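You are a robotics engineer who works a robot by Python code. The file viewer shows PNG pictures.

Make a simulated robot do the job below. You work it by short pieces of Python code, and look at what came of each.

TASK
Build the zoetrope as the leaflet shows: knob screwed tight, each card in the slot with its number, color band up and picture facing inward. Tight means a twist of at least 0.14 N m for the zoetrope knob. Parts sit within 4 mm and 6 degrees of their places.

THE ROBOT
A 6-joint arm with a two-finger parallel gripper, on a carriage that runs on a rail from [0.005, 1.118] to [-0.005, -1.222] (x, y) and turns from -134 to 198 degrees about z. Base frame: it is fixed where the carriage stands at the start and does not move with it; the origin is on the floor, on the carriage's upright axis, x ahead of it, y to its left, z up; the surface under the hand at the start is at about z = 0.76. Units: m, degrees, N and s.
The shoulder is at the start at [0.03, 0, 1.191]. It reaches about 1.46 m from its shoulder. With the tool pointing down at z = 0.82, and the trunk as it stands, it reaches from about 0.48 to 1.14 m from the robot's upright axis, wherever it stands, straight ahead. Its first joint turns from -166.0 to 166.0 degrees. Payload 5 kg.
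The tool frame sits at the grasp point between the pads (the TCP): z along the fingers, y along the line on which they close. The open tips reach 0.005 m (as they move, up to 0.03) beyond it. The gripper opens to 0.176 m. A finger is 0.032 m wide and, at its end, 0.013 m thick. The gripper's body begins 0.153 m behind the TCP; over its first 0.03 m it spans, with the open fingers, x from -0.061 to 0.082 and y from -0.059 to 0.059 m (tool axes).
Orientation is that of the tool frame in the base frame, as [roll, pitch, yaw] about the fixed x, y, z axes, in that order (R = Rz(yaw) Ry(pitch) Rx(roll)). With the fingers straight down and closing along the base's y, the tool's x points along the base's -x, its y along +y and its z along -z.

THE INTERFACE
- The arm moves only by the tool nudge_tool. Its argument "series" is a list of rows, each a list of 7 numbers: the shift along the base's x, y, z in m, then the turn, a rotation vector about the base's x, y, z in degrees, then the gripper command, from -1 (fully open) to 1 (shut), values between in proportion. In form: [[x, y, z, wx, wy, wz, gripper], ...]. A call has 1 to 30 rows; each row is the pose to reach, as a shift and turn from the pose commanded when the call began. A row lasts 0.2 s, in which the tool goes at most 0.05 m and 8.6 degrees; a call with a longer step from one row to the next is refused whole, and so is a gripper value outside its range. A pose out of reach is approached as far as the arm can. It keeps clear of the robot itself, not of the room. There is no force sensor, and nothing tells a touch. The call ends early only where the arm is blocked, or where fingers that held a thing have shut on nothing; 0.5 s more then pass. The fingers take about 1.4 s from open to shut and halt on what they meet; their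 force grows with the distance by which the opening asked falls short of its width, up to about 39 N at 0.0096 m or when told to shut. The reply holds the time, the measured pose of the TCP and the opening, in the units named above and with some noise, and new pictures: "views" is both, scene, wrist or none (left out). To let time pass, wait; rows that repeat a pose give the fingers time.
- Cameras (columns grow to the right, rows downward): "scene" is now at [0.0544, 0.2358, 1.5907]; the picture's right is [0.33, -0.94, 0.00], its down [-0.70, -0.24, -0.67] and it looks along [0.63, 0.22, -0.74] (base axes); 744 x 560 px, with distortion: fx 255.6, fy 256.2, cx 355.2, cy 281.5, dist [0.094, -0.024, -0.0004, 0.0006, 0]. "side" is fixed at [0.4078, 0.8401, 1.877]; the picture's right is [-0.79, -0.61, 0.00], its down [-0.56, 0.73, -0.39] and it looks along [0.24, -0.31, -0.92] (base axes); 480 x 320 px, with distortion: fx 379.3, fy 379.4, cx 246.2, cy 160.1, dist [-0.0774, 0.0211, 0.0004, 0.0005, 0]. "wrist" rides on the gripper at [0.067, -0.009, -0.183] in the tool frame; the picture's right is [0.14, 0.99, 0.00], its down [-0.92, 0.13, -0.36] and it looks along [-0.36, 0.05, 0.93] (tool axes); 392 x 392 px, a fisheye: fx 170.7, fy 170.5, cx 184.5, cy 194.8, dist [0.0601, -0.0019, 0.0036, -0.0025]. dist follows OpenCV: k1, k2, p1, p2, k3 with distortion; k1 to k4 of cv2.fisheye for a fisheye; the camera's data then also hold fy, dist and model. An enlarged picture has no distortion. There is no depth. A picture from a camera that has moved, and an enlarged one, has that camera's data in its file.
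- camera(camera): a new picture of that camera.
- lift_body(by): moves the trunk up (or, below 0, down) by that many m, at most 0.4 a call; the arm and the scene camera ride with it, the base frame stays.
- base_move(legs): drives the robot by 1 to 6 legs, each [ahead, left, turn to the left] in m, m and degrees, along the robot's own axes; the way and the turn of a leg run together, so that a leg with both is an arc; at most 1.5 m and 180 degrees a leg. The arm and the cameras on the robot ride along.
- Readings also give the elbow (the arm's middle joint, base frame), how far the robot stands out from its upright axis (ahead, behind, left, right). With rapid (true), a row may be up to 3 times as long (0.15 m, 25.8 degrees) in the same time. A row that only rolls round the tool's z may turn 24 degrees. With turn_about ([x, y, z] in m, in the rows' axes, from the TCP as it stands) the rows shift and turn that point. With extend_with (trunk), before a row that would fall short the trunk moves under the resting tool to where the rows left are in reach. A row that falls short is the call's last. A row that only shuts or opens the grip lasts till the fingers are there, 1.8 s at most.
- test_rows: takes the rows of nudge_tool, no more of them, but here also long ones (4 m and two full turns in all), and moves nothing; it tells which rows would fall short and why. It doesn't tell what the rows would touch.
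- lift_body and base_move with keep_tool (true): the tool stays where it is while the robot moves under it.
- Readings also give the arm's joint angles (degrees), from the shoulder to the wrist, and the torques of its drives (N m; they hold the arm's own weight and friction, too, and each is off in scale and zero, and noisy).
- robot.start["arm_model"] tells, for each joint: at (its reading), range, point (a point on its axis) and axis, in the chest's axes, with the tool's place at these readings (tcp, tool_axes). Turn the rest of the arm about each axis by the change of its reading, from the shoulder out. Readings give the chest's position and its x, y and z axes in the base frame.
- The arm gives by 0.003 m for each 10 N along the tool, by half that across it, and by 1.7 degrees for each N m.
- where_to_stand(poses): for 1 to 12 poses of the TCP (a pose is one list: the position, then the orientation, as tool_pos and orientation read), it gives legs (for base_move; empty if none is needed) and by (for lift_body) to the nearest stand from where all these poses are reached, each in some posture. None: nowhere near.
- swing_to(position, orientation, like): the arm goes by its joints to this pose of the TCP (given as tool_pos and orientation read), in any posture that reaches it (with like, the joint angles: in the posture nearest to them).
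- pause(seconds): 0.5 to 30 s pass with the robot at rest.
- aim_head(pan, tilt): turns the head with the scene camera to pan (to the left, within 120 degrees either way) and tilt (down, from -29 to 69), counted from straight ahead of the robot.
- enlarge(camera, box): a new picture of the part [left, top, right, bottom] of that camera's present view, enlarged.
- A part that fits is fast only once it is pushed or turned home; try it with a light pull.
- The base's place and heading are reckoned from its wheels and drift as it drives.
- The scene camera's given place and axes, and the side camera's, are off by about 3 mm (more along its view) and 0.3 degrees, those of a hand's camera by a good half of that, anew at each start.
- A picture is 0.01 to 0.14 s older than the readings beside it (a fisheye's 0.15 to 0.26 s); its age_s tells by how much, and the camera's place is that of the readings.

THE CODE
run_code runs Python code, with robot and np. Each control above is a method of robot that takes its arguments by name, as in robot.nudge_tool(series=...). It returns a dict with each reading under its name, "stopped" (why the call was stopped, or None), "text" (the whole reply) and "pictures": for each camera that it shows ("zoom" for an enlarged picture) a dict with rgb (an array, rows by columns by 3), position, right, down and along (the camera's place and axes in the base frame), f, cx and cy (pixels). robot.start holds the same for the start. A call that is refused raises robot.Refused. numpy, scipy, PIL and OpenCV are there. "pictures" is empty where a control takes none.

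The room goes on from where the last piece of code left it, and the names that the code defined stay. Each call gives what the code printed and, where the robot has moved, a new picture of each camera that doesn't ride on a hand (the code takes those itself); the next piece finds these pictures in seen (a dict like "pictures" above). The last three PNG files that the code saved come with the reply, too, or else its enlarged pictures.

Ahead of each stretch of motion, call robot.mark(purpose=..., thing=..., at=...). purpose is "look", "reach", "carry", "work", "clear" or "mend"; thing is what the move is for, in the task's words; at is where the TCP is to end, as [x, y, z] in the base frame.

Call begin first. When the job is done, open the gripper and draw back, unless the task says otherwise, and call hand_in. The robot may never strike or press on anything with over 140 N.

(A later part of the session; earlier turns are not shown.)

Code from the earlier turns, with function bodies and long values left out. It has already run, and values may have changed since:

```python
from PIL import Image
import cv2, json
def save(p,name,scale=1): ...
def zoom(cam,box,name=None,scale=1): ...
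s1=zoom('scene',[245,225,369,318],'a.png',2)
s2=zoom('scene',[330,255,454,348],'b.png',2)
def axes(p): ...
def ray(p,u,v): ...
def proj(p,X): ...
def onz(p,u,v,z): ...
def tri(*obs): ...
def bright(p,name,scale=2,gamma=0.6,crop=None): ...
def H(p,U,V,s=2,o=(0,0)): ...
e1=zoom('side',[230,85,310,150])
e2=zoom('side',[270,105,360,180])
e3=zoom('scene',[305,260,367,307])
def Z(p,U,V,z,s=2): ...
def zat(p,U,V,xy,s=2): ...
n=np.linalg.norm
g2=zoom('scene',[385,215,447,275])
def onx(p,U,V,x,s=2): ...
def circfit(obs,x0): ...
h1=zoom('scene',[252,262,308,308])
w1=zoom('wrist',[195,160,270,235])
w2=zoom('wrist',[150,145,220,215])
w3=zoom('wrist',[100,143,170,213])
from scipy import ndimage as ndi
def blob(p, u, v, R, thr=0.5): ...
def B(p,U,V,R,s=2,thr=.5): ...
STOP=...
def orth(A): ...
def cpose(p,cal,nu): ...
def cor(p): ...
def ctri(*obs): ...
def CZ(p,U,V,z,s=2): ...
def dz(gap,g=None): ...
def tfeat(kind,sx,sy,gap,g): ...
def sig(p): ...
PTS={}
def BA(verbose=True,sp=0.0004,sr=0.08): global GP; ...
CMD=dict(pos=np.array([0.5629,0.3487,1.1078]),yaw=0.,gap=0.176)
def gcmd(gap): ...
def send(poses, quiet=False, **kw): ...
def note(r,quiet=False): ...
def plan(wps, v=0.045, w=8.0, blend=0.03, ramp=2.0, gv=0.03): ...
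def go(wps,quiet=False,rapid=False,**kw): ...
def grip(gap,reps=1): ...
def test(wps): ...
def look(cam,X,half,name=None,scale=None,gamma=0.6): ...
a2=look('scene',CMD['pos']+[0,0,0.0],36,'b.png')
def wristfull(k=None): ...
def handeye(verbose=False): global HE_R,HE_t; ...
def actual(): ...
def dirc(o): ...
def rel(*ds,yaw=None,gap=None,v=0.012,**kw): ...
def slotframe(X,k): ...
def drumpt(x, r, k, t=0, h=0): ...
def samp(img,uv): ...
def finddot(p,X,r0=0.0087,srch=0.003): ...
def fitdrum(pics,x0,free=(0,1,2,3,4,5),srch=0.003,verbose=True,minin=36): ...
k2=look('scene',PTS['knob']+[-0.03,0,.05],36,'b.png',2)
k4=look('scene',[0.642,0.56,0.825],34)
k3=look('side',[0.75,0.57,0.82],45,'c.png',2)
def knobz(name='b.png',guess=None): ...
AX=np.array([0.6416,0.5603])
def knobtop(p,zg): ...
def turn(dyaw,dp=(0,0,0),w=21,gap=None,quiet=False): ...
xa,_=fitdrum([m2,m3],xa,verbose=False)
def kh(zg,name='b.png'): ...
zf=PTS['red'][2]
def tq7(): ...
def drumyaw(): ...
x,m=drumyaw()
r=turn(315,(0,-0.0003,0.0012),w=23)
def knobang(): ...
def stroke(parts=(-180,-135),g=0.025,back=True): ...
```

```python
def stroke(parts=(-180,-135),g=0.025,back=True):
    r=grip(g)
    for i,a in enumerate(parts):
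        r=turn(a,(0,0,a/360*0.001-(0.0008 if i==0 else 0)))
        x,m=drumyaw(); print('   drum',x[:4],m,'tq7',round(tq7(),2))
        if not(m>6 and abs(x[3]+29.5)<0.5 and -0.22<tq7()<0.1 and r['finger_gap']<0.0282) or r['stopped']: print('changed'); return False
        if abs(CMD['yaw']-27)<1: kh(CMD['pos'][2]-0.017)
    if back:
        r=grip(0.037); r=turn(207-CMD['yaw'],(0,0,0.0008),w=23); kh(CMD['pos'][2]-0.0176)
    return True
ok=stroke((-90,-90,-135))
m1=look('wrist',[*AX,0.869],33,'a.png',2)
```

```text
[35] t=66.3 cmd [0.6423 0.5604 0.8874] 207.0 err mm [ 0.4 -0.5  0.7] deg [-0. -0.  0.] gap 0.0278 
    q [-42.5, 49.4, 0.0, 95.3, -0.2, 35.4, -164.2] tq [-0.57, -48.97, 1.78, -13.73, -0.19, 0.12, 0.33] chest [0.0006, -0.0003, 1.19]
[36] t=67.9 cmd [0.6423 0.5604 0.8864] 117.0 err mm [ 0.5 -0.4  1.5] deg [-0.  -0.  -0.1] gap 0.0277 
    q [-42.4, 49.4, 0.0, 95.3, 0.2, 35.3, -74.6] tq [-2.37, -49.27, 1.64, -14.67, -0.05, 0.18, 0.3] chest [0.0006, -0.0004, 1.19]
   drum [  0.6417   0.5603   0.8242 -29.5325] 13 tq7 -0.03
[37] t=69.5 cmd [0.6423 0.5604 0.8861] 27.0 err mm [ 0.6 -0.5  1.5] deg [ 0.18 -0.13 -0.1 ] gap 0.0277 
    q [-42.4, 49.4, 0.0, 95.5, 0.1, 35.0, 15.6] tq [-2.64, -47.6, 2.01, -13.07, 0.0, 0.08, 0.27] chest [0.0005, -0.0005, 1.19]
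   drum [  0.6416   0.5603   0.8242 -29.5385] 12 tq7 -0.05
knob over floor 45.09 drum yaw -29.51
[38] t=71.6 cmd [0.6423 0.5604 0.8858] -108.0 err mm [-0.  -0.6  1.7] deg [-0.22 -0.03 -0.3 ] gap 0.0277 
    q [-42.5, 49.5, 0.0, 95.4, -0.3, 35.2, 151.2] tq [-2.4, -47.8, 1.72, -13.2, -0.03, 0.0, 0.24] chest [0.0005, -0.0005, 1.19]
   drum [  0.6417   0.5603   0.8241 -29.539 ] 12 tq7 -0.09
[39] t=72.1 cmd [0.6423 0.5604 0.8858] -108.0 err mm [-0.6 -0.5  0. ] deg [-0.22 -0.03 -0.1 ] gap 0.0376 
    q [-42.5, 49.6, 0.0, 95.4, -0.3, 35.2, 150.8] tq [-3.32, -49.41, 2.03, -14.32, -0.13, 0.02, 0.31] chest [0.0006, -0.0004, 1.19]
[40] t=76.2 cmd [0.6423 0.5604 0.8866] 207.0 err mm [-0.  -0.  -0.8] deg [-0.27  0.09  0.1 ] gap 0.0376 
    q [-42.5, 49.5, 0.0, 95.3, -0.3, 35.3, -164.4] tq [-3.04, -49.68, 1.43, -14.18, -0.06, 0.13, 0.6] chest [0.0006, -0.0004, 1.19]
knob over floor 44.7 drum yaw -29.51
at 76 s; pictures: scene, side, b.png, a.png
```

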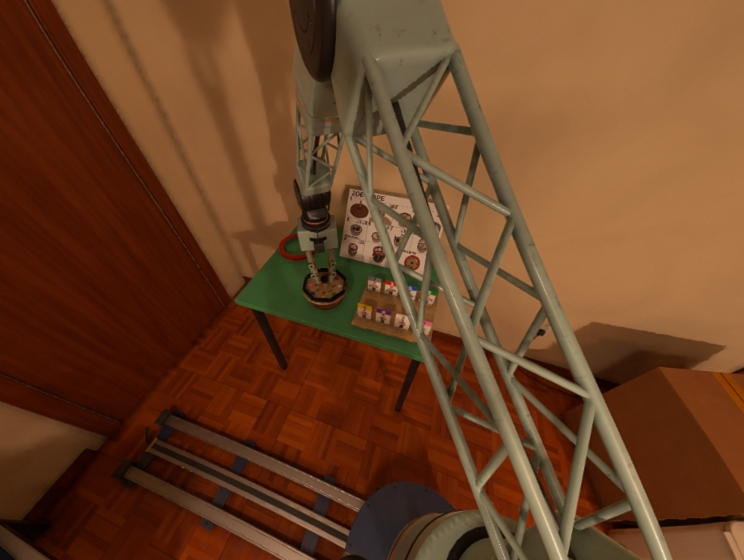

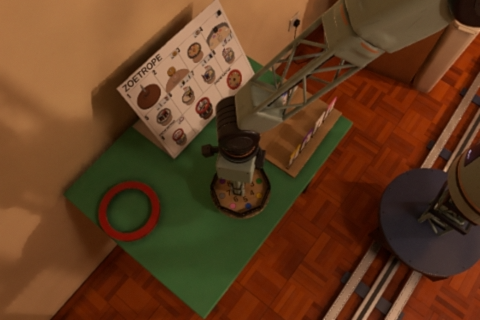

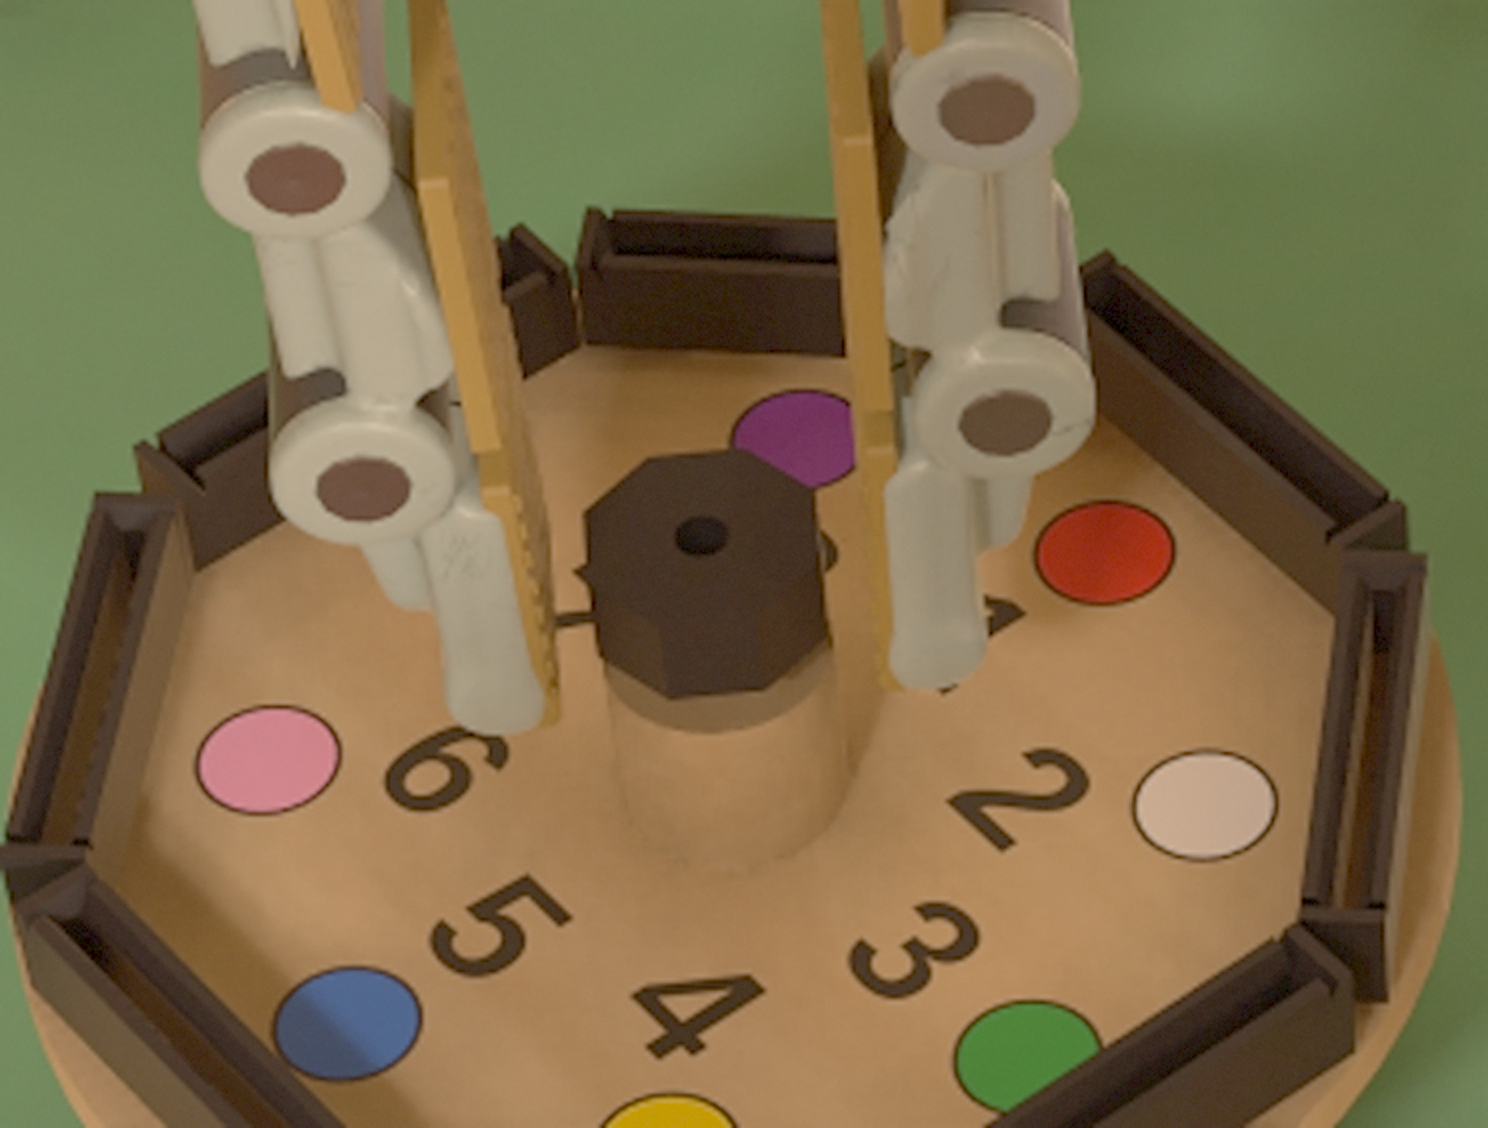

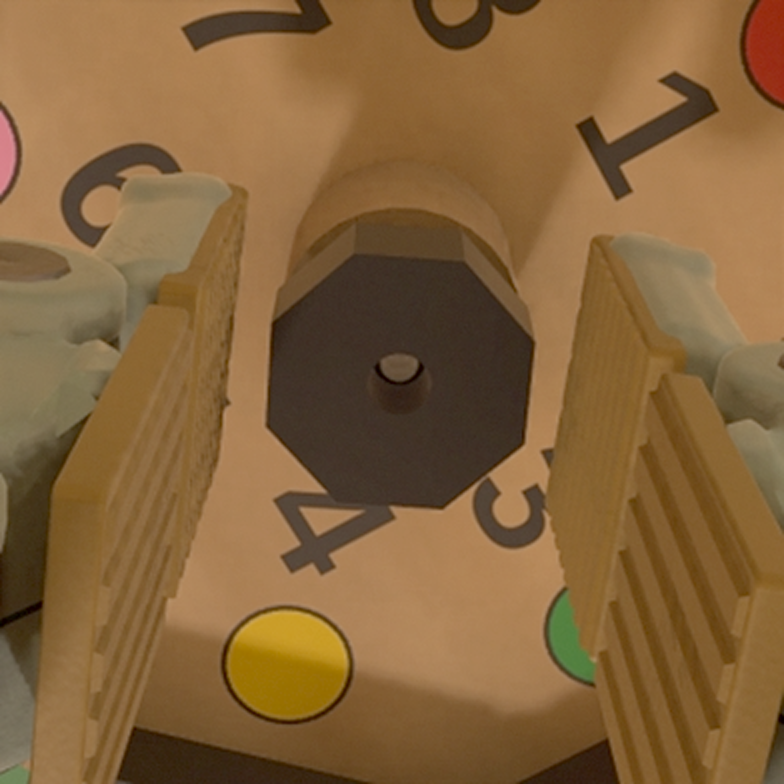

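```python
ok=stroke((-90,-90,-135))
m1=look('wrist',[*AX,0.869],33,'a.png',2)
```

```text
[41] t=77.0 cmd [0.6423 0.5604 0.8866] 207.0 err mm [-0.1  0.2 -0.7] deg [-0.27  0.09  0.  ] gap 0.028 
    q [-42.5, 49.5, 0.0, 95.3, -0.3, 35.3, -164.4] tq [-1.26, -49.75, 2.16, -13.94, -0.04, 0.04, 0.27] chest [0.0006, -0.0004, 1.19]
[42] t=78.7 cmd [0.6423 0.5604 0.8855] 117.0 err mm [-0.   0.2  0.1] deg [-0.05  0.09 -0.2 ] gap 0.028 
    q [-42.5, 49.5, 0.0, 95.3, 0.1, 35.2, -74.4] tq [-2.76, -47.66, 1.56, -13.46, -0.09, -0.02, 0.07] chest [0.0005, -0.0005, 1.19]
   drum [  0.6416   0.5603   0.8242 -29.5272] 13 tq7 -0.26
changed
at 79 s; pictures: scene, side, a.png
```

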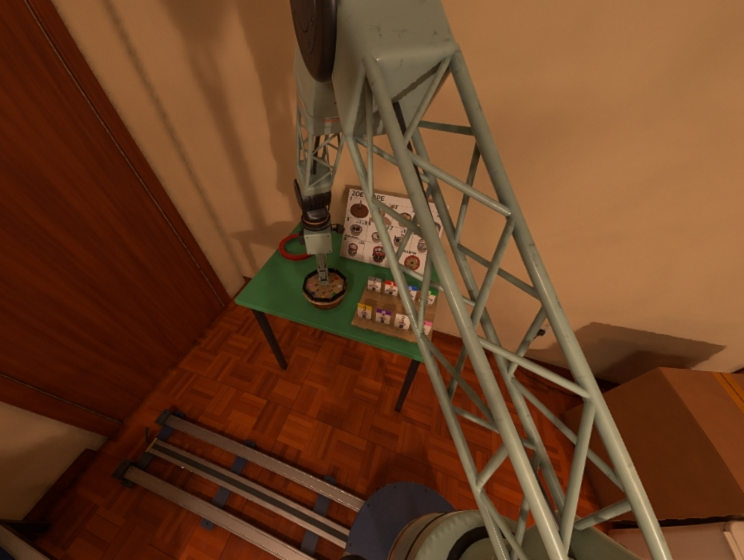

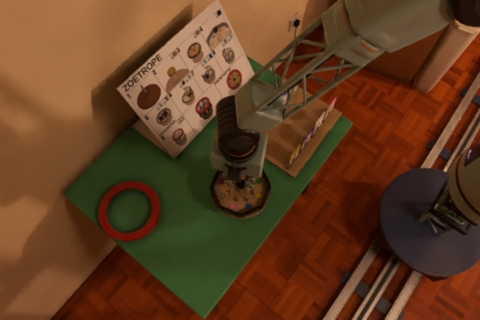

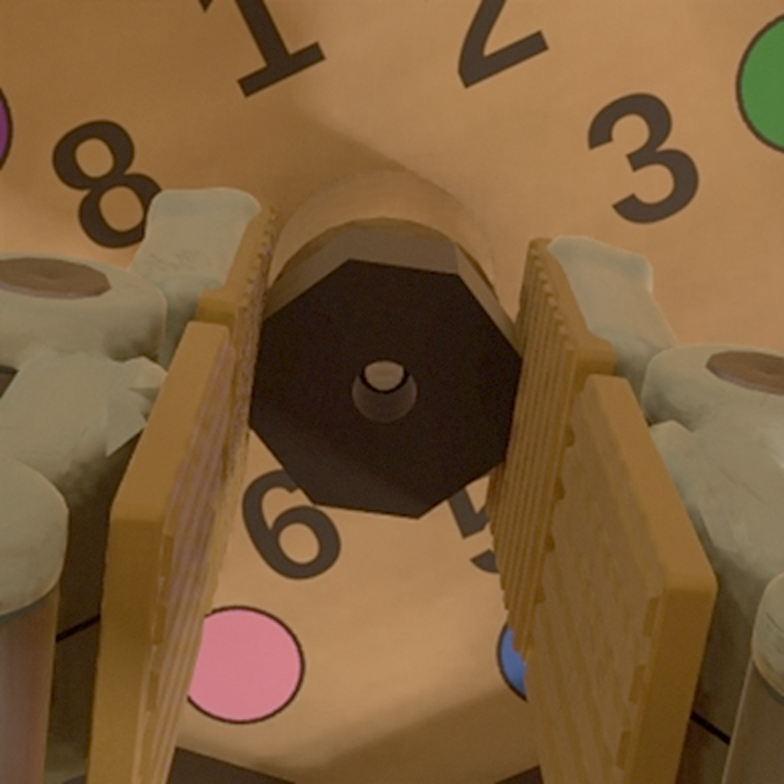

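```python
def soft(P):
    # let the last row die away
    prev=P[-2] if len(P)>1 else np.array([*CMD['pos'],CMD['yaw'],CMD['gap']])
    m=P[-1]+(prev-P[-1])*0.12; m[4]=P[-1][4]
    return np.vstack([P[:-1],m,P[-1]])
def go(wps,quiet=False,rapid=False,tail=True,**kw):
    P=plan(wps,**kw)
    return send(soft(P) if tail else P,quiet,**({'rapid':True} if rapid else {}))
def screw(parts):
    for a in parts:
        r=turn(a,(0,0,a/360*0.001))
        x,m=drumyaw(); print('   drum',x[:4],m,'tq7',round(tq7(),2))
        if not(m>6 and abs(x[3]+29.5)<0.5 and -0.2<tq7()<0.1 and r['finger_gap']<0.0283) or r['stopped']: print('changed'); return False
        if abs(CMD['yaw']-27)<1: kh(CMD['pos'][2]-0.017)
    return True
ok=screw((-90,-135))
m1=look('wrist',[*AX,0.869],33,'a.png',2)
```

```text
[43] t=80.4 cmd [0.6423 0.5604 0.8853] 27.0 err mm [0.1 0.1 0.1] deg [0.04 0.13 0.1 ] gap 0.028 
    q [-42.5, 49.5, 0.0, 95.4, 0.1, 35.0, 15.4] tq [-2.2, -48.91, 1.98, -14.41, 0.01, 0.25, 0.3] chest [0.0006, -0.0004, 1.19]
   drum [  0.6417   0.5603   0.8242 -29.535 ] 12 tq7 -0.03
knob over floor 44.2 drum yaw -29.51
[44] t=82.6 cmd [0.6423 0.5604 0.8849] -108.0 err mm [ 0.7 -0.6  1.5] deg [-0.16 -0.16 -0.4 ] gap 0.028 
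    q [-42.5, 49.5, 0.0, 95.5, -0.2, 35.0, 151.1] tq [-2.22, -47.68, 1.55, -13.13, -0.09, -0.04, 0.34] chest [0.0005, -0.0005, 1.19]
   drum [  0.6417   0.5603   0.8241 -29.5407] 12 tq7 0.02
at 83 s; pictures: scene, side, b.png, a.png
```

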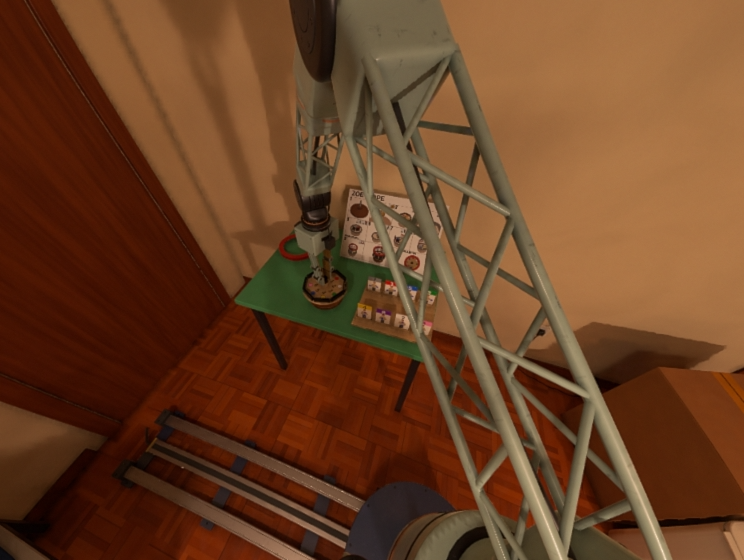

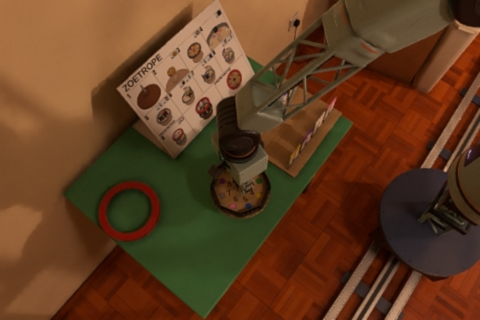

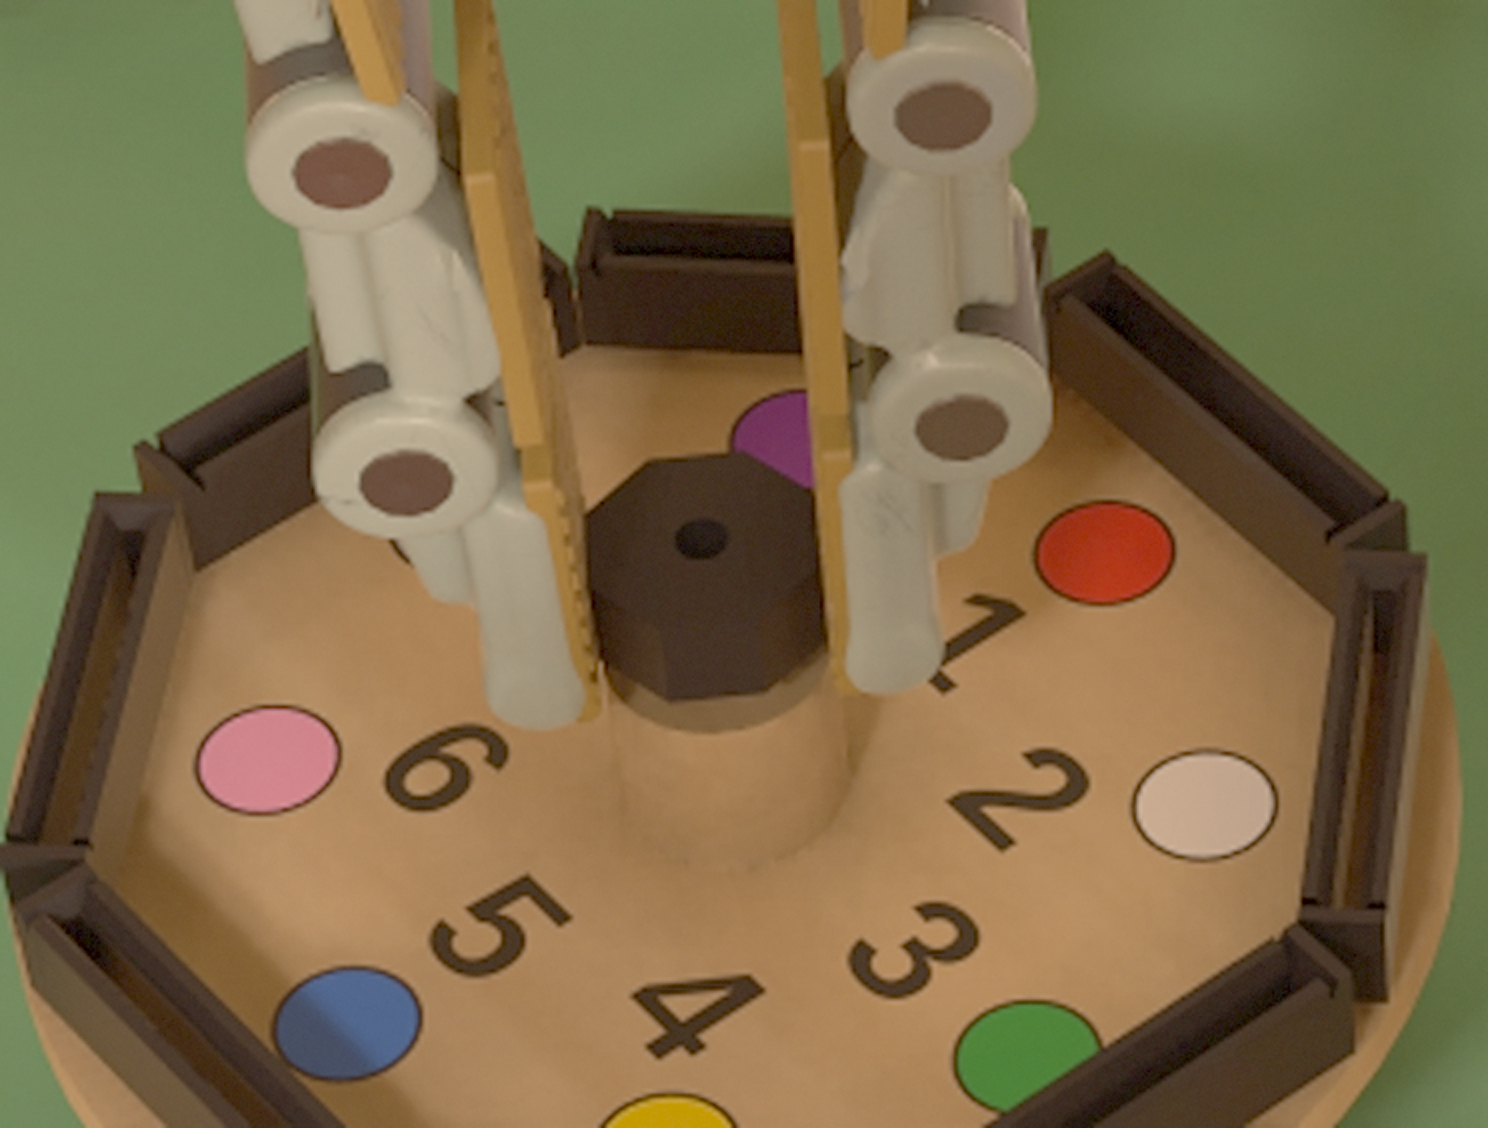

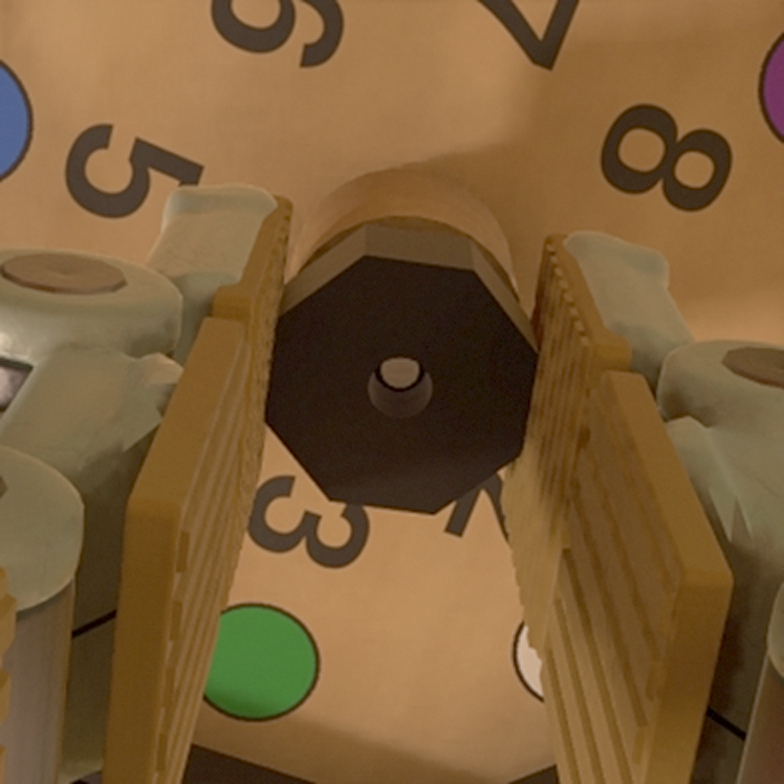

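```python
def rewind():
    grip(0.037); turn(207-CMD['yaw'],(0,0,0),w=23); kh(CMD['pos'][2]-0.017); grip(0.025)
rewind()
ok=screw((-90,-90,-135))
m1=look('wrist',[*AX,0.868],33,'a.png',2)
```

```text
[45] t=83.1 cmd [0.6423 0.5604 0.8849] -108.0 err mm [-1.3  0.8 -0.1] deg [-0.13 -0.06  0.  ] gap 0.0368 
    q [-42.5, 49.6, 0.0, 95.5, -0.2, 34.9, 150.7] tq [-2.79, -49.48, 1.62, -14.26, -0.1, -0.01, 0.32] chest [0.0005, -0.0004, 1.19]
[46] t=87.5 cmd [0.6423 0.5604 0.8849] 207.0 err mm [-1.1  0.9  0.4] deg [0.09 0.05 0.1 ] gap 0.0368 
    q [-42.4, 49.6, 0.0, 95.5, 0.2, 34.9, -165.0] tq [-2.58, -48.46, 2.0, -14.2, -0.07, 0.17, 0.39] chest [0.0005, -0.0005, 1.19]
knob over floor 43.86 drum yaw -29.52
[47] t=88.0 cmd [0.6423 0.5604 0.8849] 207.0 err mm [-1.1  1.  -0.6] deg [0.09 0.05 0.1 ] gap 0.0281 
    q [-42.4, 49.6, 0.0, 95.5, 0.2, 34.9, -165.0] tq [-2.75, -50.29, 1.75, -14.22, -0.08, 0.07, 0.35] chest [0.0006, -0.0004, 1.19]
[48] t=90.2 cmd [0.6423 0.5604 0.8846] 117.0 err mm [ 0.8  0.1 -0.1] deg [-0.04 -0.13  0.3 ] gap 0.0281 
    q [-42.5, 49.6, 0.0, 95.6, -0.1, 34.8, -74.7] tq [-2.39, -52.66, 1.61, -16.24, -0.1, 0.02, 0.62] chest [0.0008, -0.0002, 1.1899]
   drum [  0.6416   0.5603   0.8242 -29.5297] 13 tq7 0.29
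changed
at 90 s; pictures: scene, side, b.png, a.png
```

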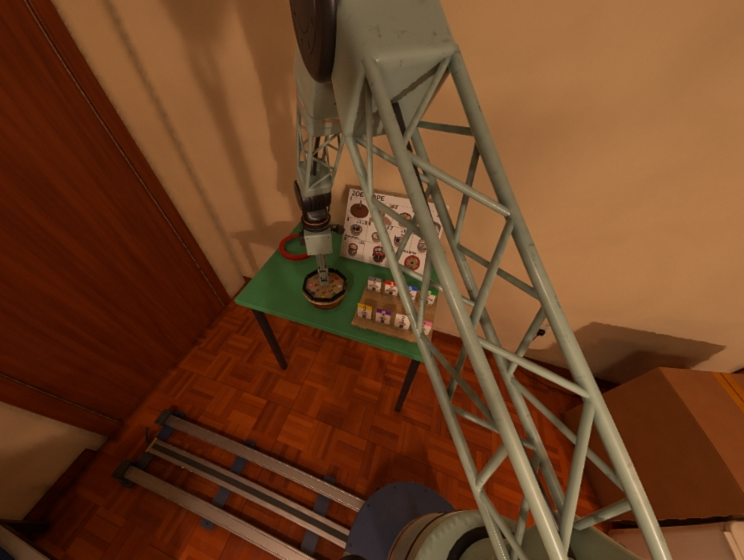

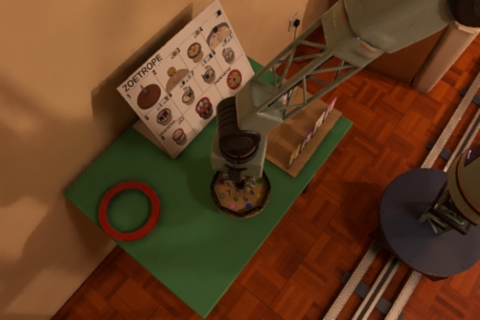

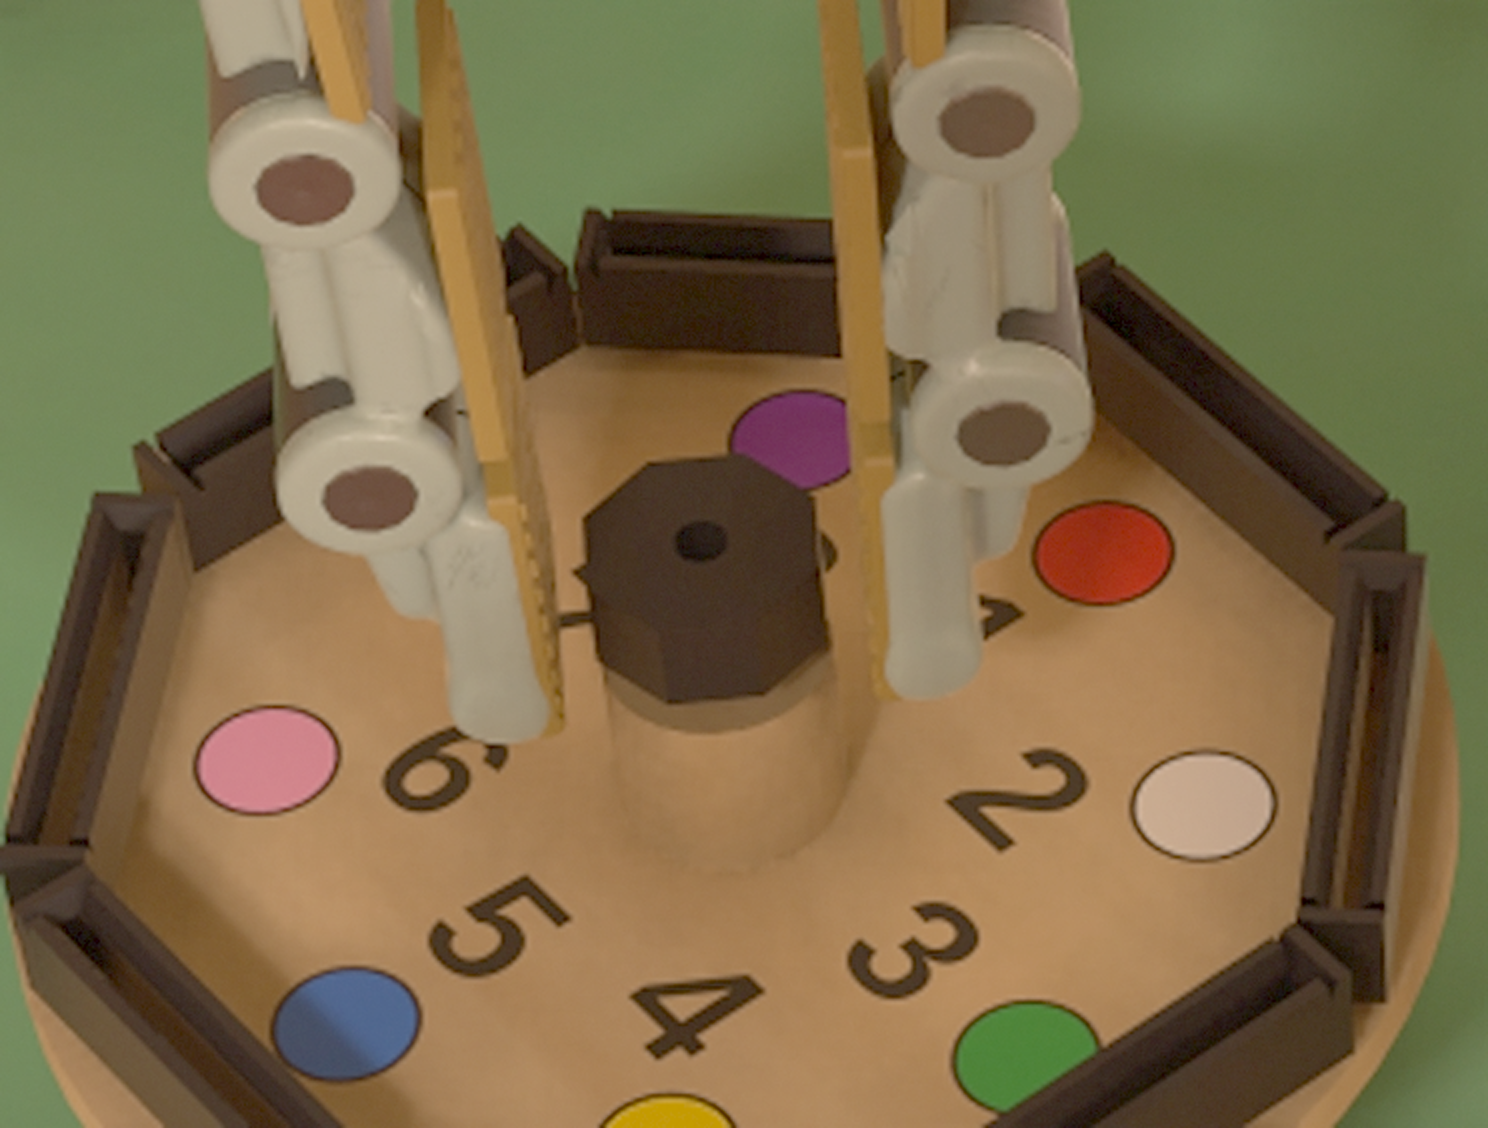

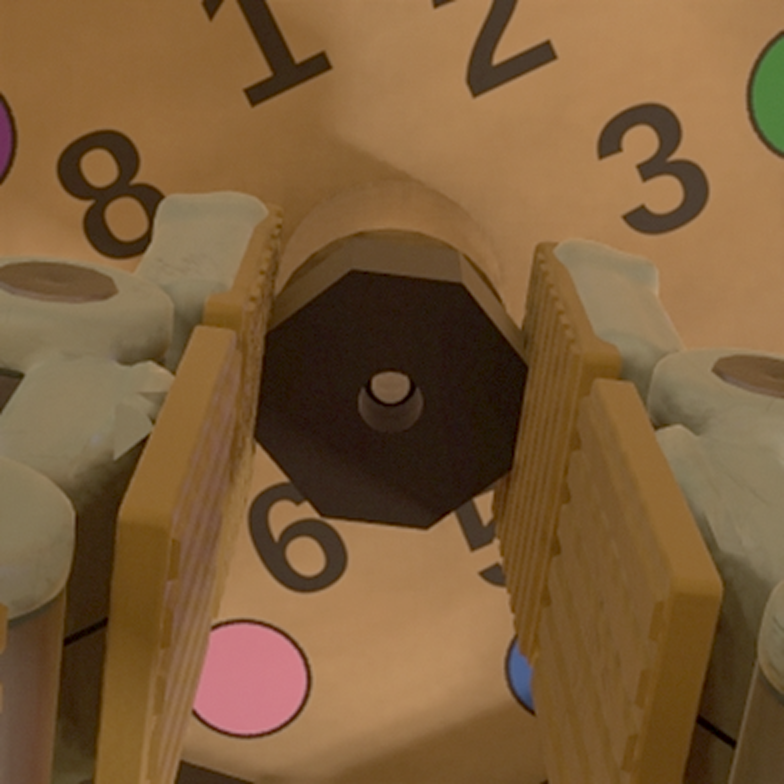

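```python
r=send([[*CMD['pos'],CMD['yaw']-d,CMD['gap']] for d in (1.5,3.2,4.6,5)])
x,m=drumyaw(); print('   drum',x[:4],m,'tq7',round(tq7(),2))
m1=look('wrist',[*AX,0.868],33,'a.png',2)
m3=look('side',[*AX,0.868],30,'c.png',2,0.45)
```

```text
[49] t=91.3 cmd [0.6423 0.5604 0.8846] 112.0 err mm [ 0.8  0.2 -0. ] deg [-0.13  0.05  0.3 ] gap 0.0281 
    q [-42.5, 49.6, 0.0, 95.4, -0.1, 35.0, -69.8] tq [-2.47, -52.97, 1.74, -16.57, 0.09, 0.04, 0.58] chest [0.0008, -0.0003, 1.19]
   drum [  0.6417   0.5603   0.8242 -29.5269] 13 tq7 0.25
at 91 s; pictures: scene, side, a.png, c.png
```

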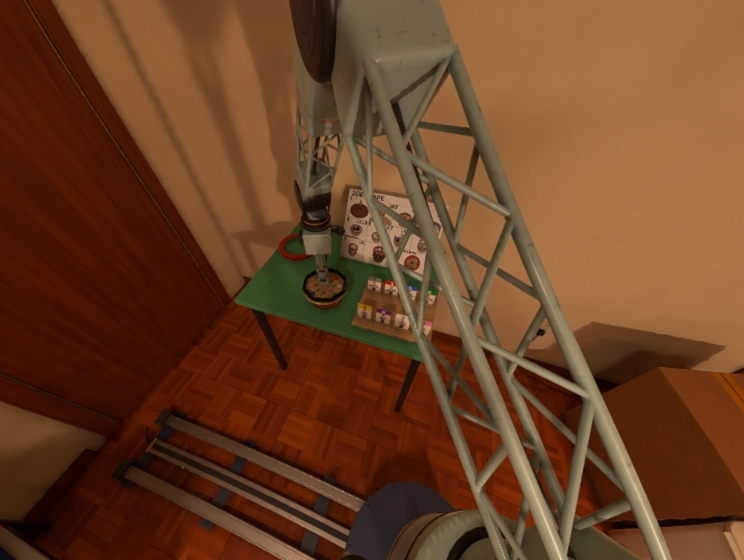

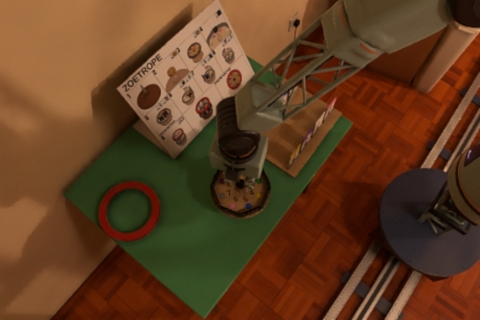

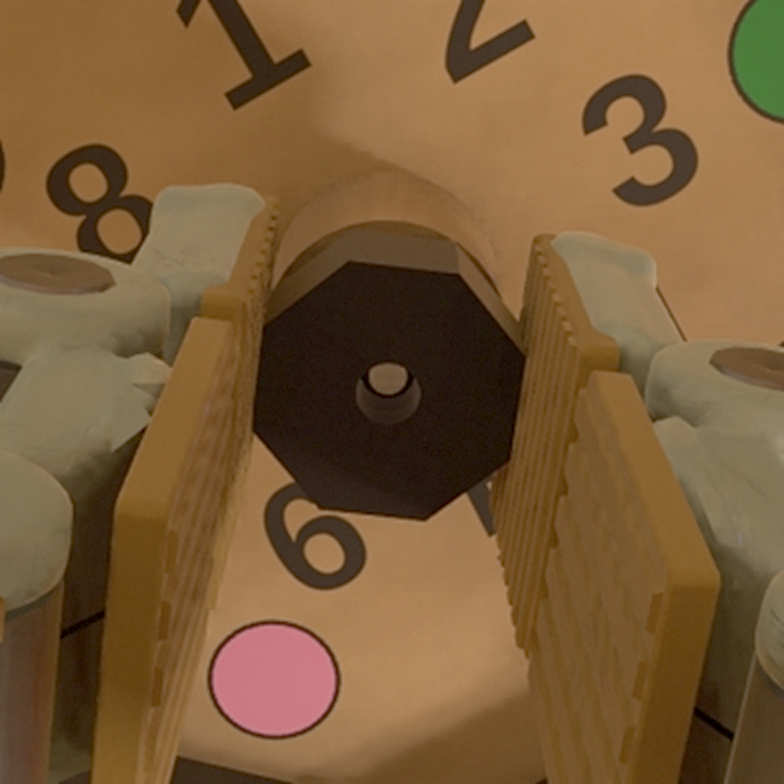

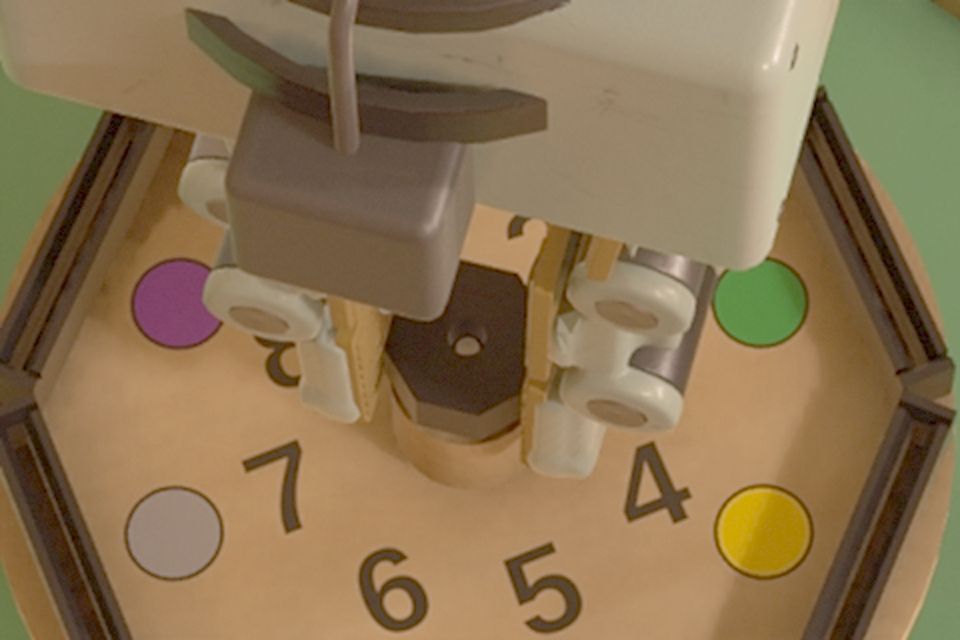

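```python
def rect(p,cxy,z,half,res=0.0003):
    c=cor(p); g=np.arange(-half,half,res); Y,X=np.meshgrid(-g,-g)
    uv=proj(c,np.stack([X.ravel()+cxy[0],Y.ravel()+cxy[1],np.full(X.size,z)],1)).astype(np.float32).reshape(*X.shape,2)
    return cv2.remap(p['rgb'],uv[...,0],uv[...,1],cv2.INTER_CUBIC)
q=look('scene',[*AX,0.80],34)
out=[]
for p in (e3,k4,q):
    a=rect(p,AX,0.775,0.08).astype(float)[...,0]; a=ndi.gaussian_filter(a,2.5)/(ndi.gaussian_filter(a,15)+1)
    out.append(np.clip((a-0.93)/0.12*255,0,255).astype(np.uint8))
Image.fromarray(np.hstack(out)).save('a.png')
print([ (k,STOP[k]['r']['joint torques'][6]) for k in range(43,50)])
```

```text
[(43, 0.3), (44, 0.34), (45, 0.32), (46, 0.39), (47, 0.35), (48, 0.62), (49, 0.58)]
at 91 s; pictures: a.png
```

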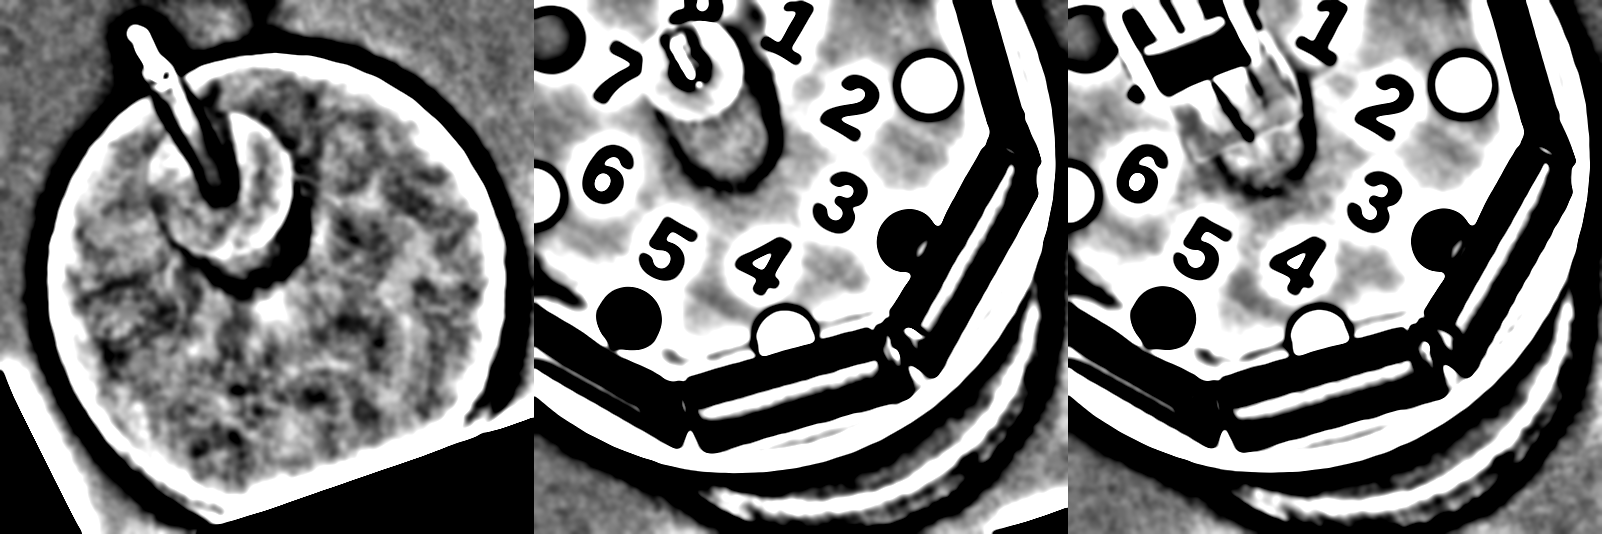

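```python
CC={7:[[H(s2,467,260),H(w2,779,1160,3)],[H(s2,624,293),H(w2,488,1133,3)]],
1:[[H(s2,678,309),H(w2,384,1121,3)],[H(s2,838,343),H(w2,88,1090,3)]],
5:[[H(s2,895,360),H(w3,843,1087,3)],[H(s2,1060,395),H(w3,567,1058,3)]],
3:[[H(s2,1117,412),H(w3,470,1047,3)],[H(s2,1288,450),H(w3,191,1019,3)]],
4:[[H(s2,337,590),H(w2,906,378,3)],[H(s2,508,629),H(w2,580,342,3)]],
8:[[H(s2,567,649),H(w2,465,328,3)],[H(s2,742,690),H(w2,134,289,3)]],
2:[[H(s2,804,709),H(w3,874,349,3)],[H(s2,985,752),H(w3,566,314,3)]],
6:[[H(s2,1049,772),H(w3,458,301,3)],[H(s2,1236,817),H(w3,145,263,3)]]}
CARD={}
for k,v in CC.items():
    a,ea=ctri(*v[0]);b,eb=ctri(*v[1]); CARD[k]=(a+b)/2
    print(k,a,b,ea[0],eb[0],(a+b)/2,round(n(a-b),4),round(np.degrees(np.arctan2(*(a-b)[1::-1])),2))
zt=np.mean([c[2] for c in CARD.values()])
print('thick',CZ(w3,874,349,zt,3)-CZ(w3,875,332,zt,3),CZ(w3,458,301,zt,3)-CZ(w3,460,284,zt,3),CZ(w2,906,378,zt,3)-CZ(w2,907,358,zt,3))
print({k:PTS[k] for k in PTS if k[0]=='g' and k[1].isdigit()})
# holder and card foot
print('card 7 foot at holder',ctri(H(s2,456,408),H(w2,757,972,3)))
print('holder corner top',ctri(H(e1,303,578),H(s2,441,417)),'rack top',ctri(H(e1,120,512),H(w1,22,897,3)))
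print('band',zat(cor(s2),463,305,CARD[7]+[-0.003,0.026,0]))
```

```text
7 [0.7202 0.4057 0.853 ] [0.7213 0.3537 0.8546] 0.07 0.23 [0.7207 0.3797 0.8538] 0.0521 91.17
1 [0.7226 0.3356 0.8522] [0.7221 0.2838 0.8555] 0.09 0.02 [0.7223 0.3097 0.8538] 0.0519 89.46
5 [0.723  0.2652 0.8534] [0.7229 0.2138 0.856 ] 0.21 0.08 [0.7229 0.2395 0.8547] 0.0515 89.94
3 [0.7237 0.1955 0.8543] [0.7252 0.1436 0.8545] 0.32 0.05 [0.7245 0.1695 0.8544] 0.052 91.66
4 [0.5799 0.4028 0.8528] [0.5808 0.3506 0.8555] 0.04 0.09 [0.5803 0.3767 0.8541] 0.0523 91.08
8 [0.5816 0.3325 0.8526] [0.5822 0.2807 0.8554] 0.08 0.05 [0.5819 0.3066 0.854 ] 0.052 90.61
2 [0.5829 0.2622 0.8537] [0.584  0.2106 0.8554] 0.3 0.07 [0.5835 0.2364 0.8546] 0.0516 91.18
6 [0.5846 0.1921 0.8536] [0.5853 0.1406 0.8554] 0.2 0.1 [0.585  0.1663 0.8545] 0.0515 90.78
thick [0.0029 0.     0.    ] [ 0.0029 -0.0003  0.    ] [0.0032 0.0004 0.    ]
{'g7a': array([0.7167, 0.3971, 0.8055]), 'g7b': array([0.7173, 0.367 , 0.8057]), 'g1a': array([0.7182, 0.3244, 0.8016]), 'g1b': array([0.7187, 0.2945, 0.8103]), 'g5a': array([0.7198, 0.2545, 0.809 ]), 'g5b': array([0.7203, 0.2246, 0.8016]), 'g3a': array([0.721 , 0.1821, 0.8061]), 'g3b': array([0.7217, 0.1521, 0.8059]), 'g8': array([0.5785, 0.3083, 0.806 ]), 'g6': array([0.5816, 0.1686, 0.8058])}
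card 7 foot at holder (array([0.7135, 0.4047, 0.7864]), [0.13, 0.13])
holder corner top (array([0.7141, 0.4089, 0.7809]), [1.58, 1.58]) rack top (array([0.7823, 0.4209, 0.769 ]), [0.48, 0.48])
band [0.7178 0.4056 0.8338]
at 91 s; pictures: none, as the robot has not moved
```

```python
CXY={7:(0.7190,0.3797),1:(0.7204,0.3097),5:(0.7217,0.2396),3:(0.7230,0.1695),4:(0.5787,0.3767),8:(0.5802,0.3066),2:(0.5818,0.2365),6:(0.5833,0.1664)}
robot.mark(purpose='clear',thing='zoetrope knob',at=[0.6423,0.5604,0.93])
r=grip(0.04)
robot.mark(purpose='reach',thing='card 1',at=[*CXY[1],0.859])
p=CMD['pos'].copy()
r=go([(p[0],p[1],0.94,110,0.04,0.025),(*CXY[1],0.93,91.2,0.024),(*CXY[1],0.895,91.2,0.024,0.018)])
print(actual())
n1=look('wrist',[*CXY[1],0.84],45,'a.png',3)
n2=look('scene',[*AX,0.83],30,'b.png',1.5)
x,_=fitdrum([n2],xa,free=(2,3),verbose=False); print(x,(knobtop(n2,0.8678)[0][2]-x[2])*1000)
```

```text
[50] t=92.7 cmd [0.6423 0.5604 0.8846] 112.0 err mm [ 1.1 -1.1 -0.1] deg [-0.13  0.06 -0.1 ] gap 0.0398 
    q [-42.5, 49.6, 0.0, 95.4, -0.1, 35.1, -69.3] tq [-2.5, -49.22, 1.53, -14.53, -0.08, 0.13, 0.34] chest [0.0007, -0.0003, 1.19]
[51] t=95.5 cmd [0.7204 0.3097 0.895 ] 91.2 err mm [ 0.  -0.5  0.3] deg [ 0.2  0.  -0.1] gap 0.0246 
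    q [-24.1, 44.9, 0.0, 106.4, 0.3, 28.6, -67.3] tq [-3.34, -45.86, 1.66, -11.89, -0.12, 0.11, 0.35] chest [0.0007, -0.0004, 1.19]
[0.7182 0.3091 0.8954]
[  0.6417   0.5603   0.824  -29.5397  -0.0253   0.0103] 43.65507295235827
at 96 s; pictures: scene, side, a.png, b.png
```

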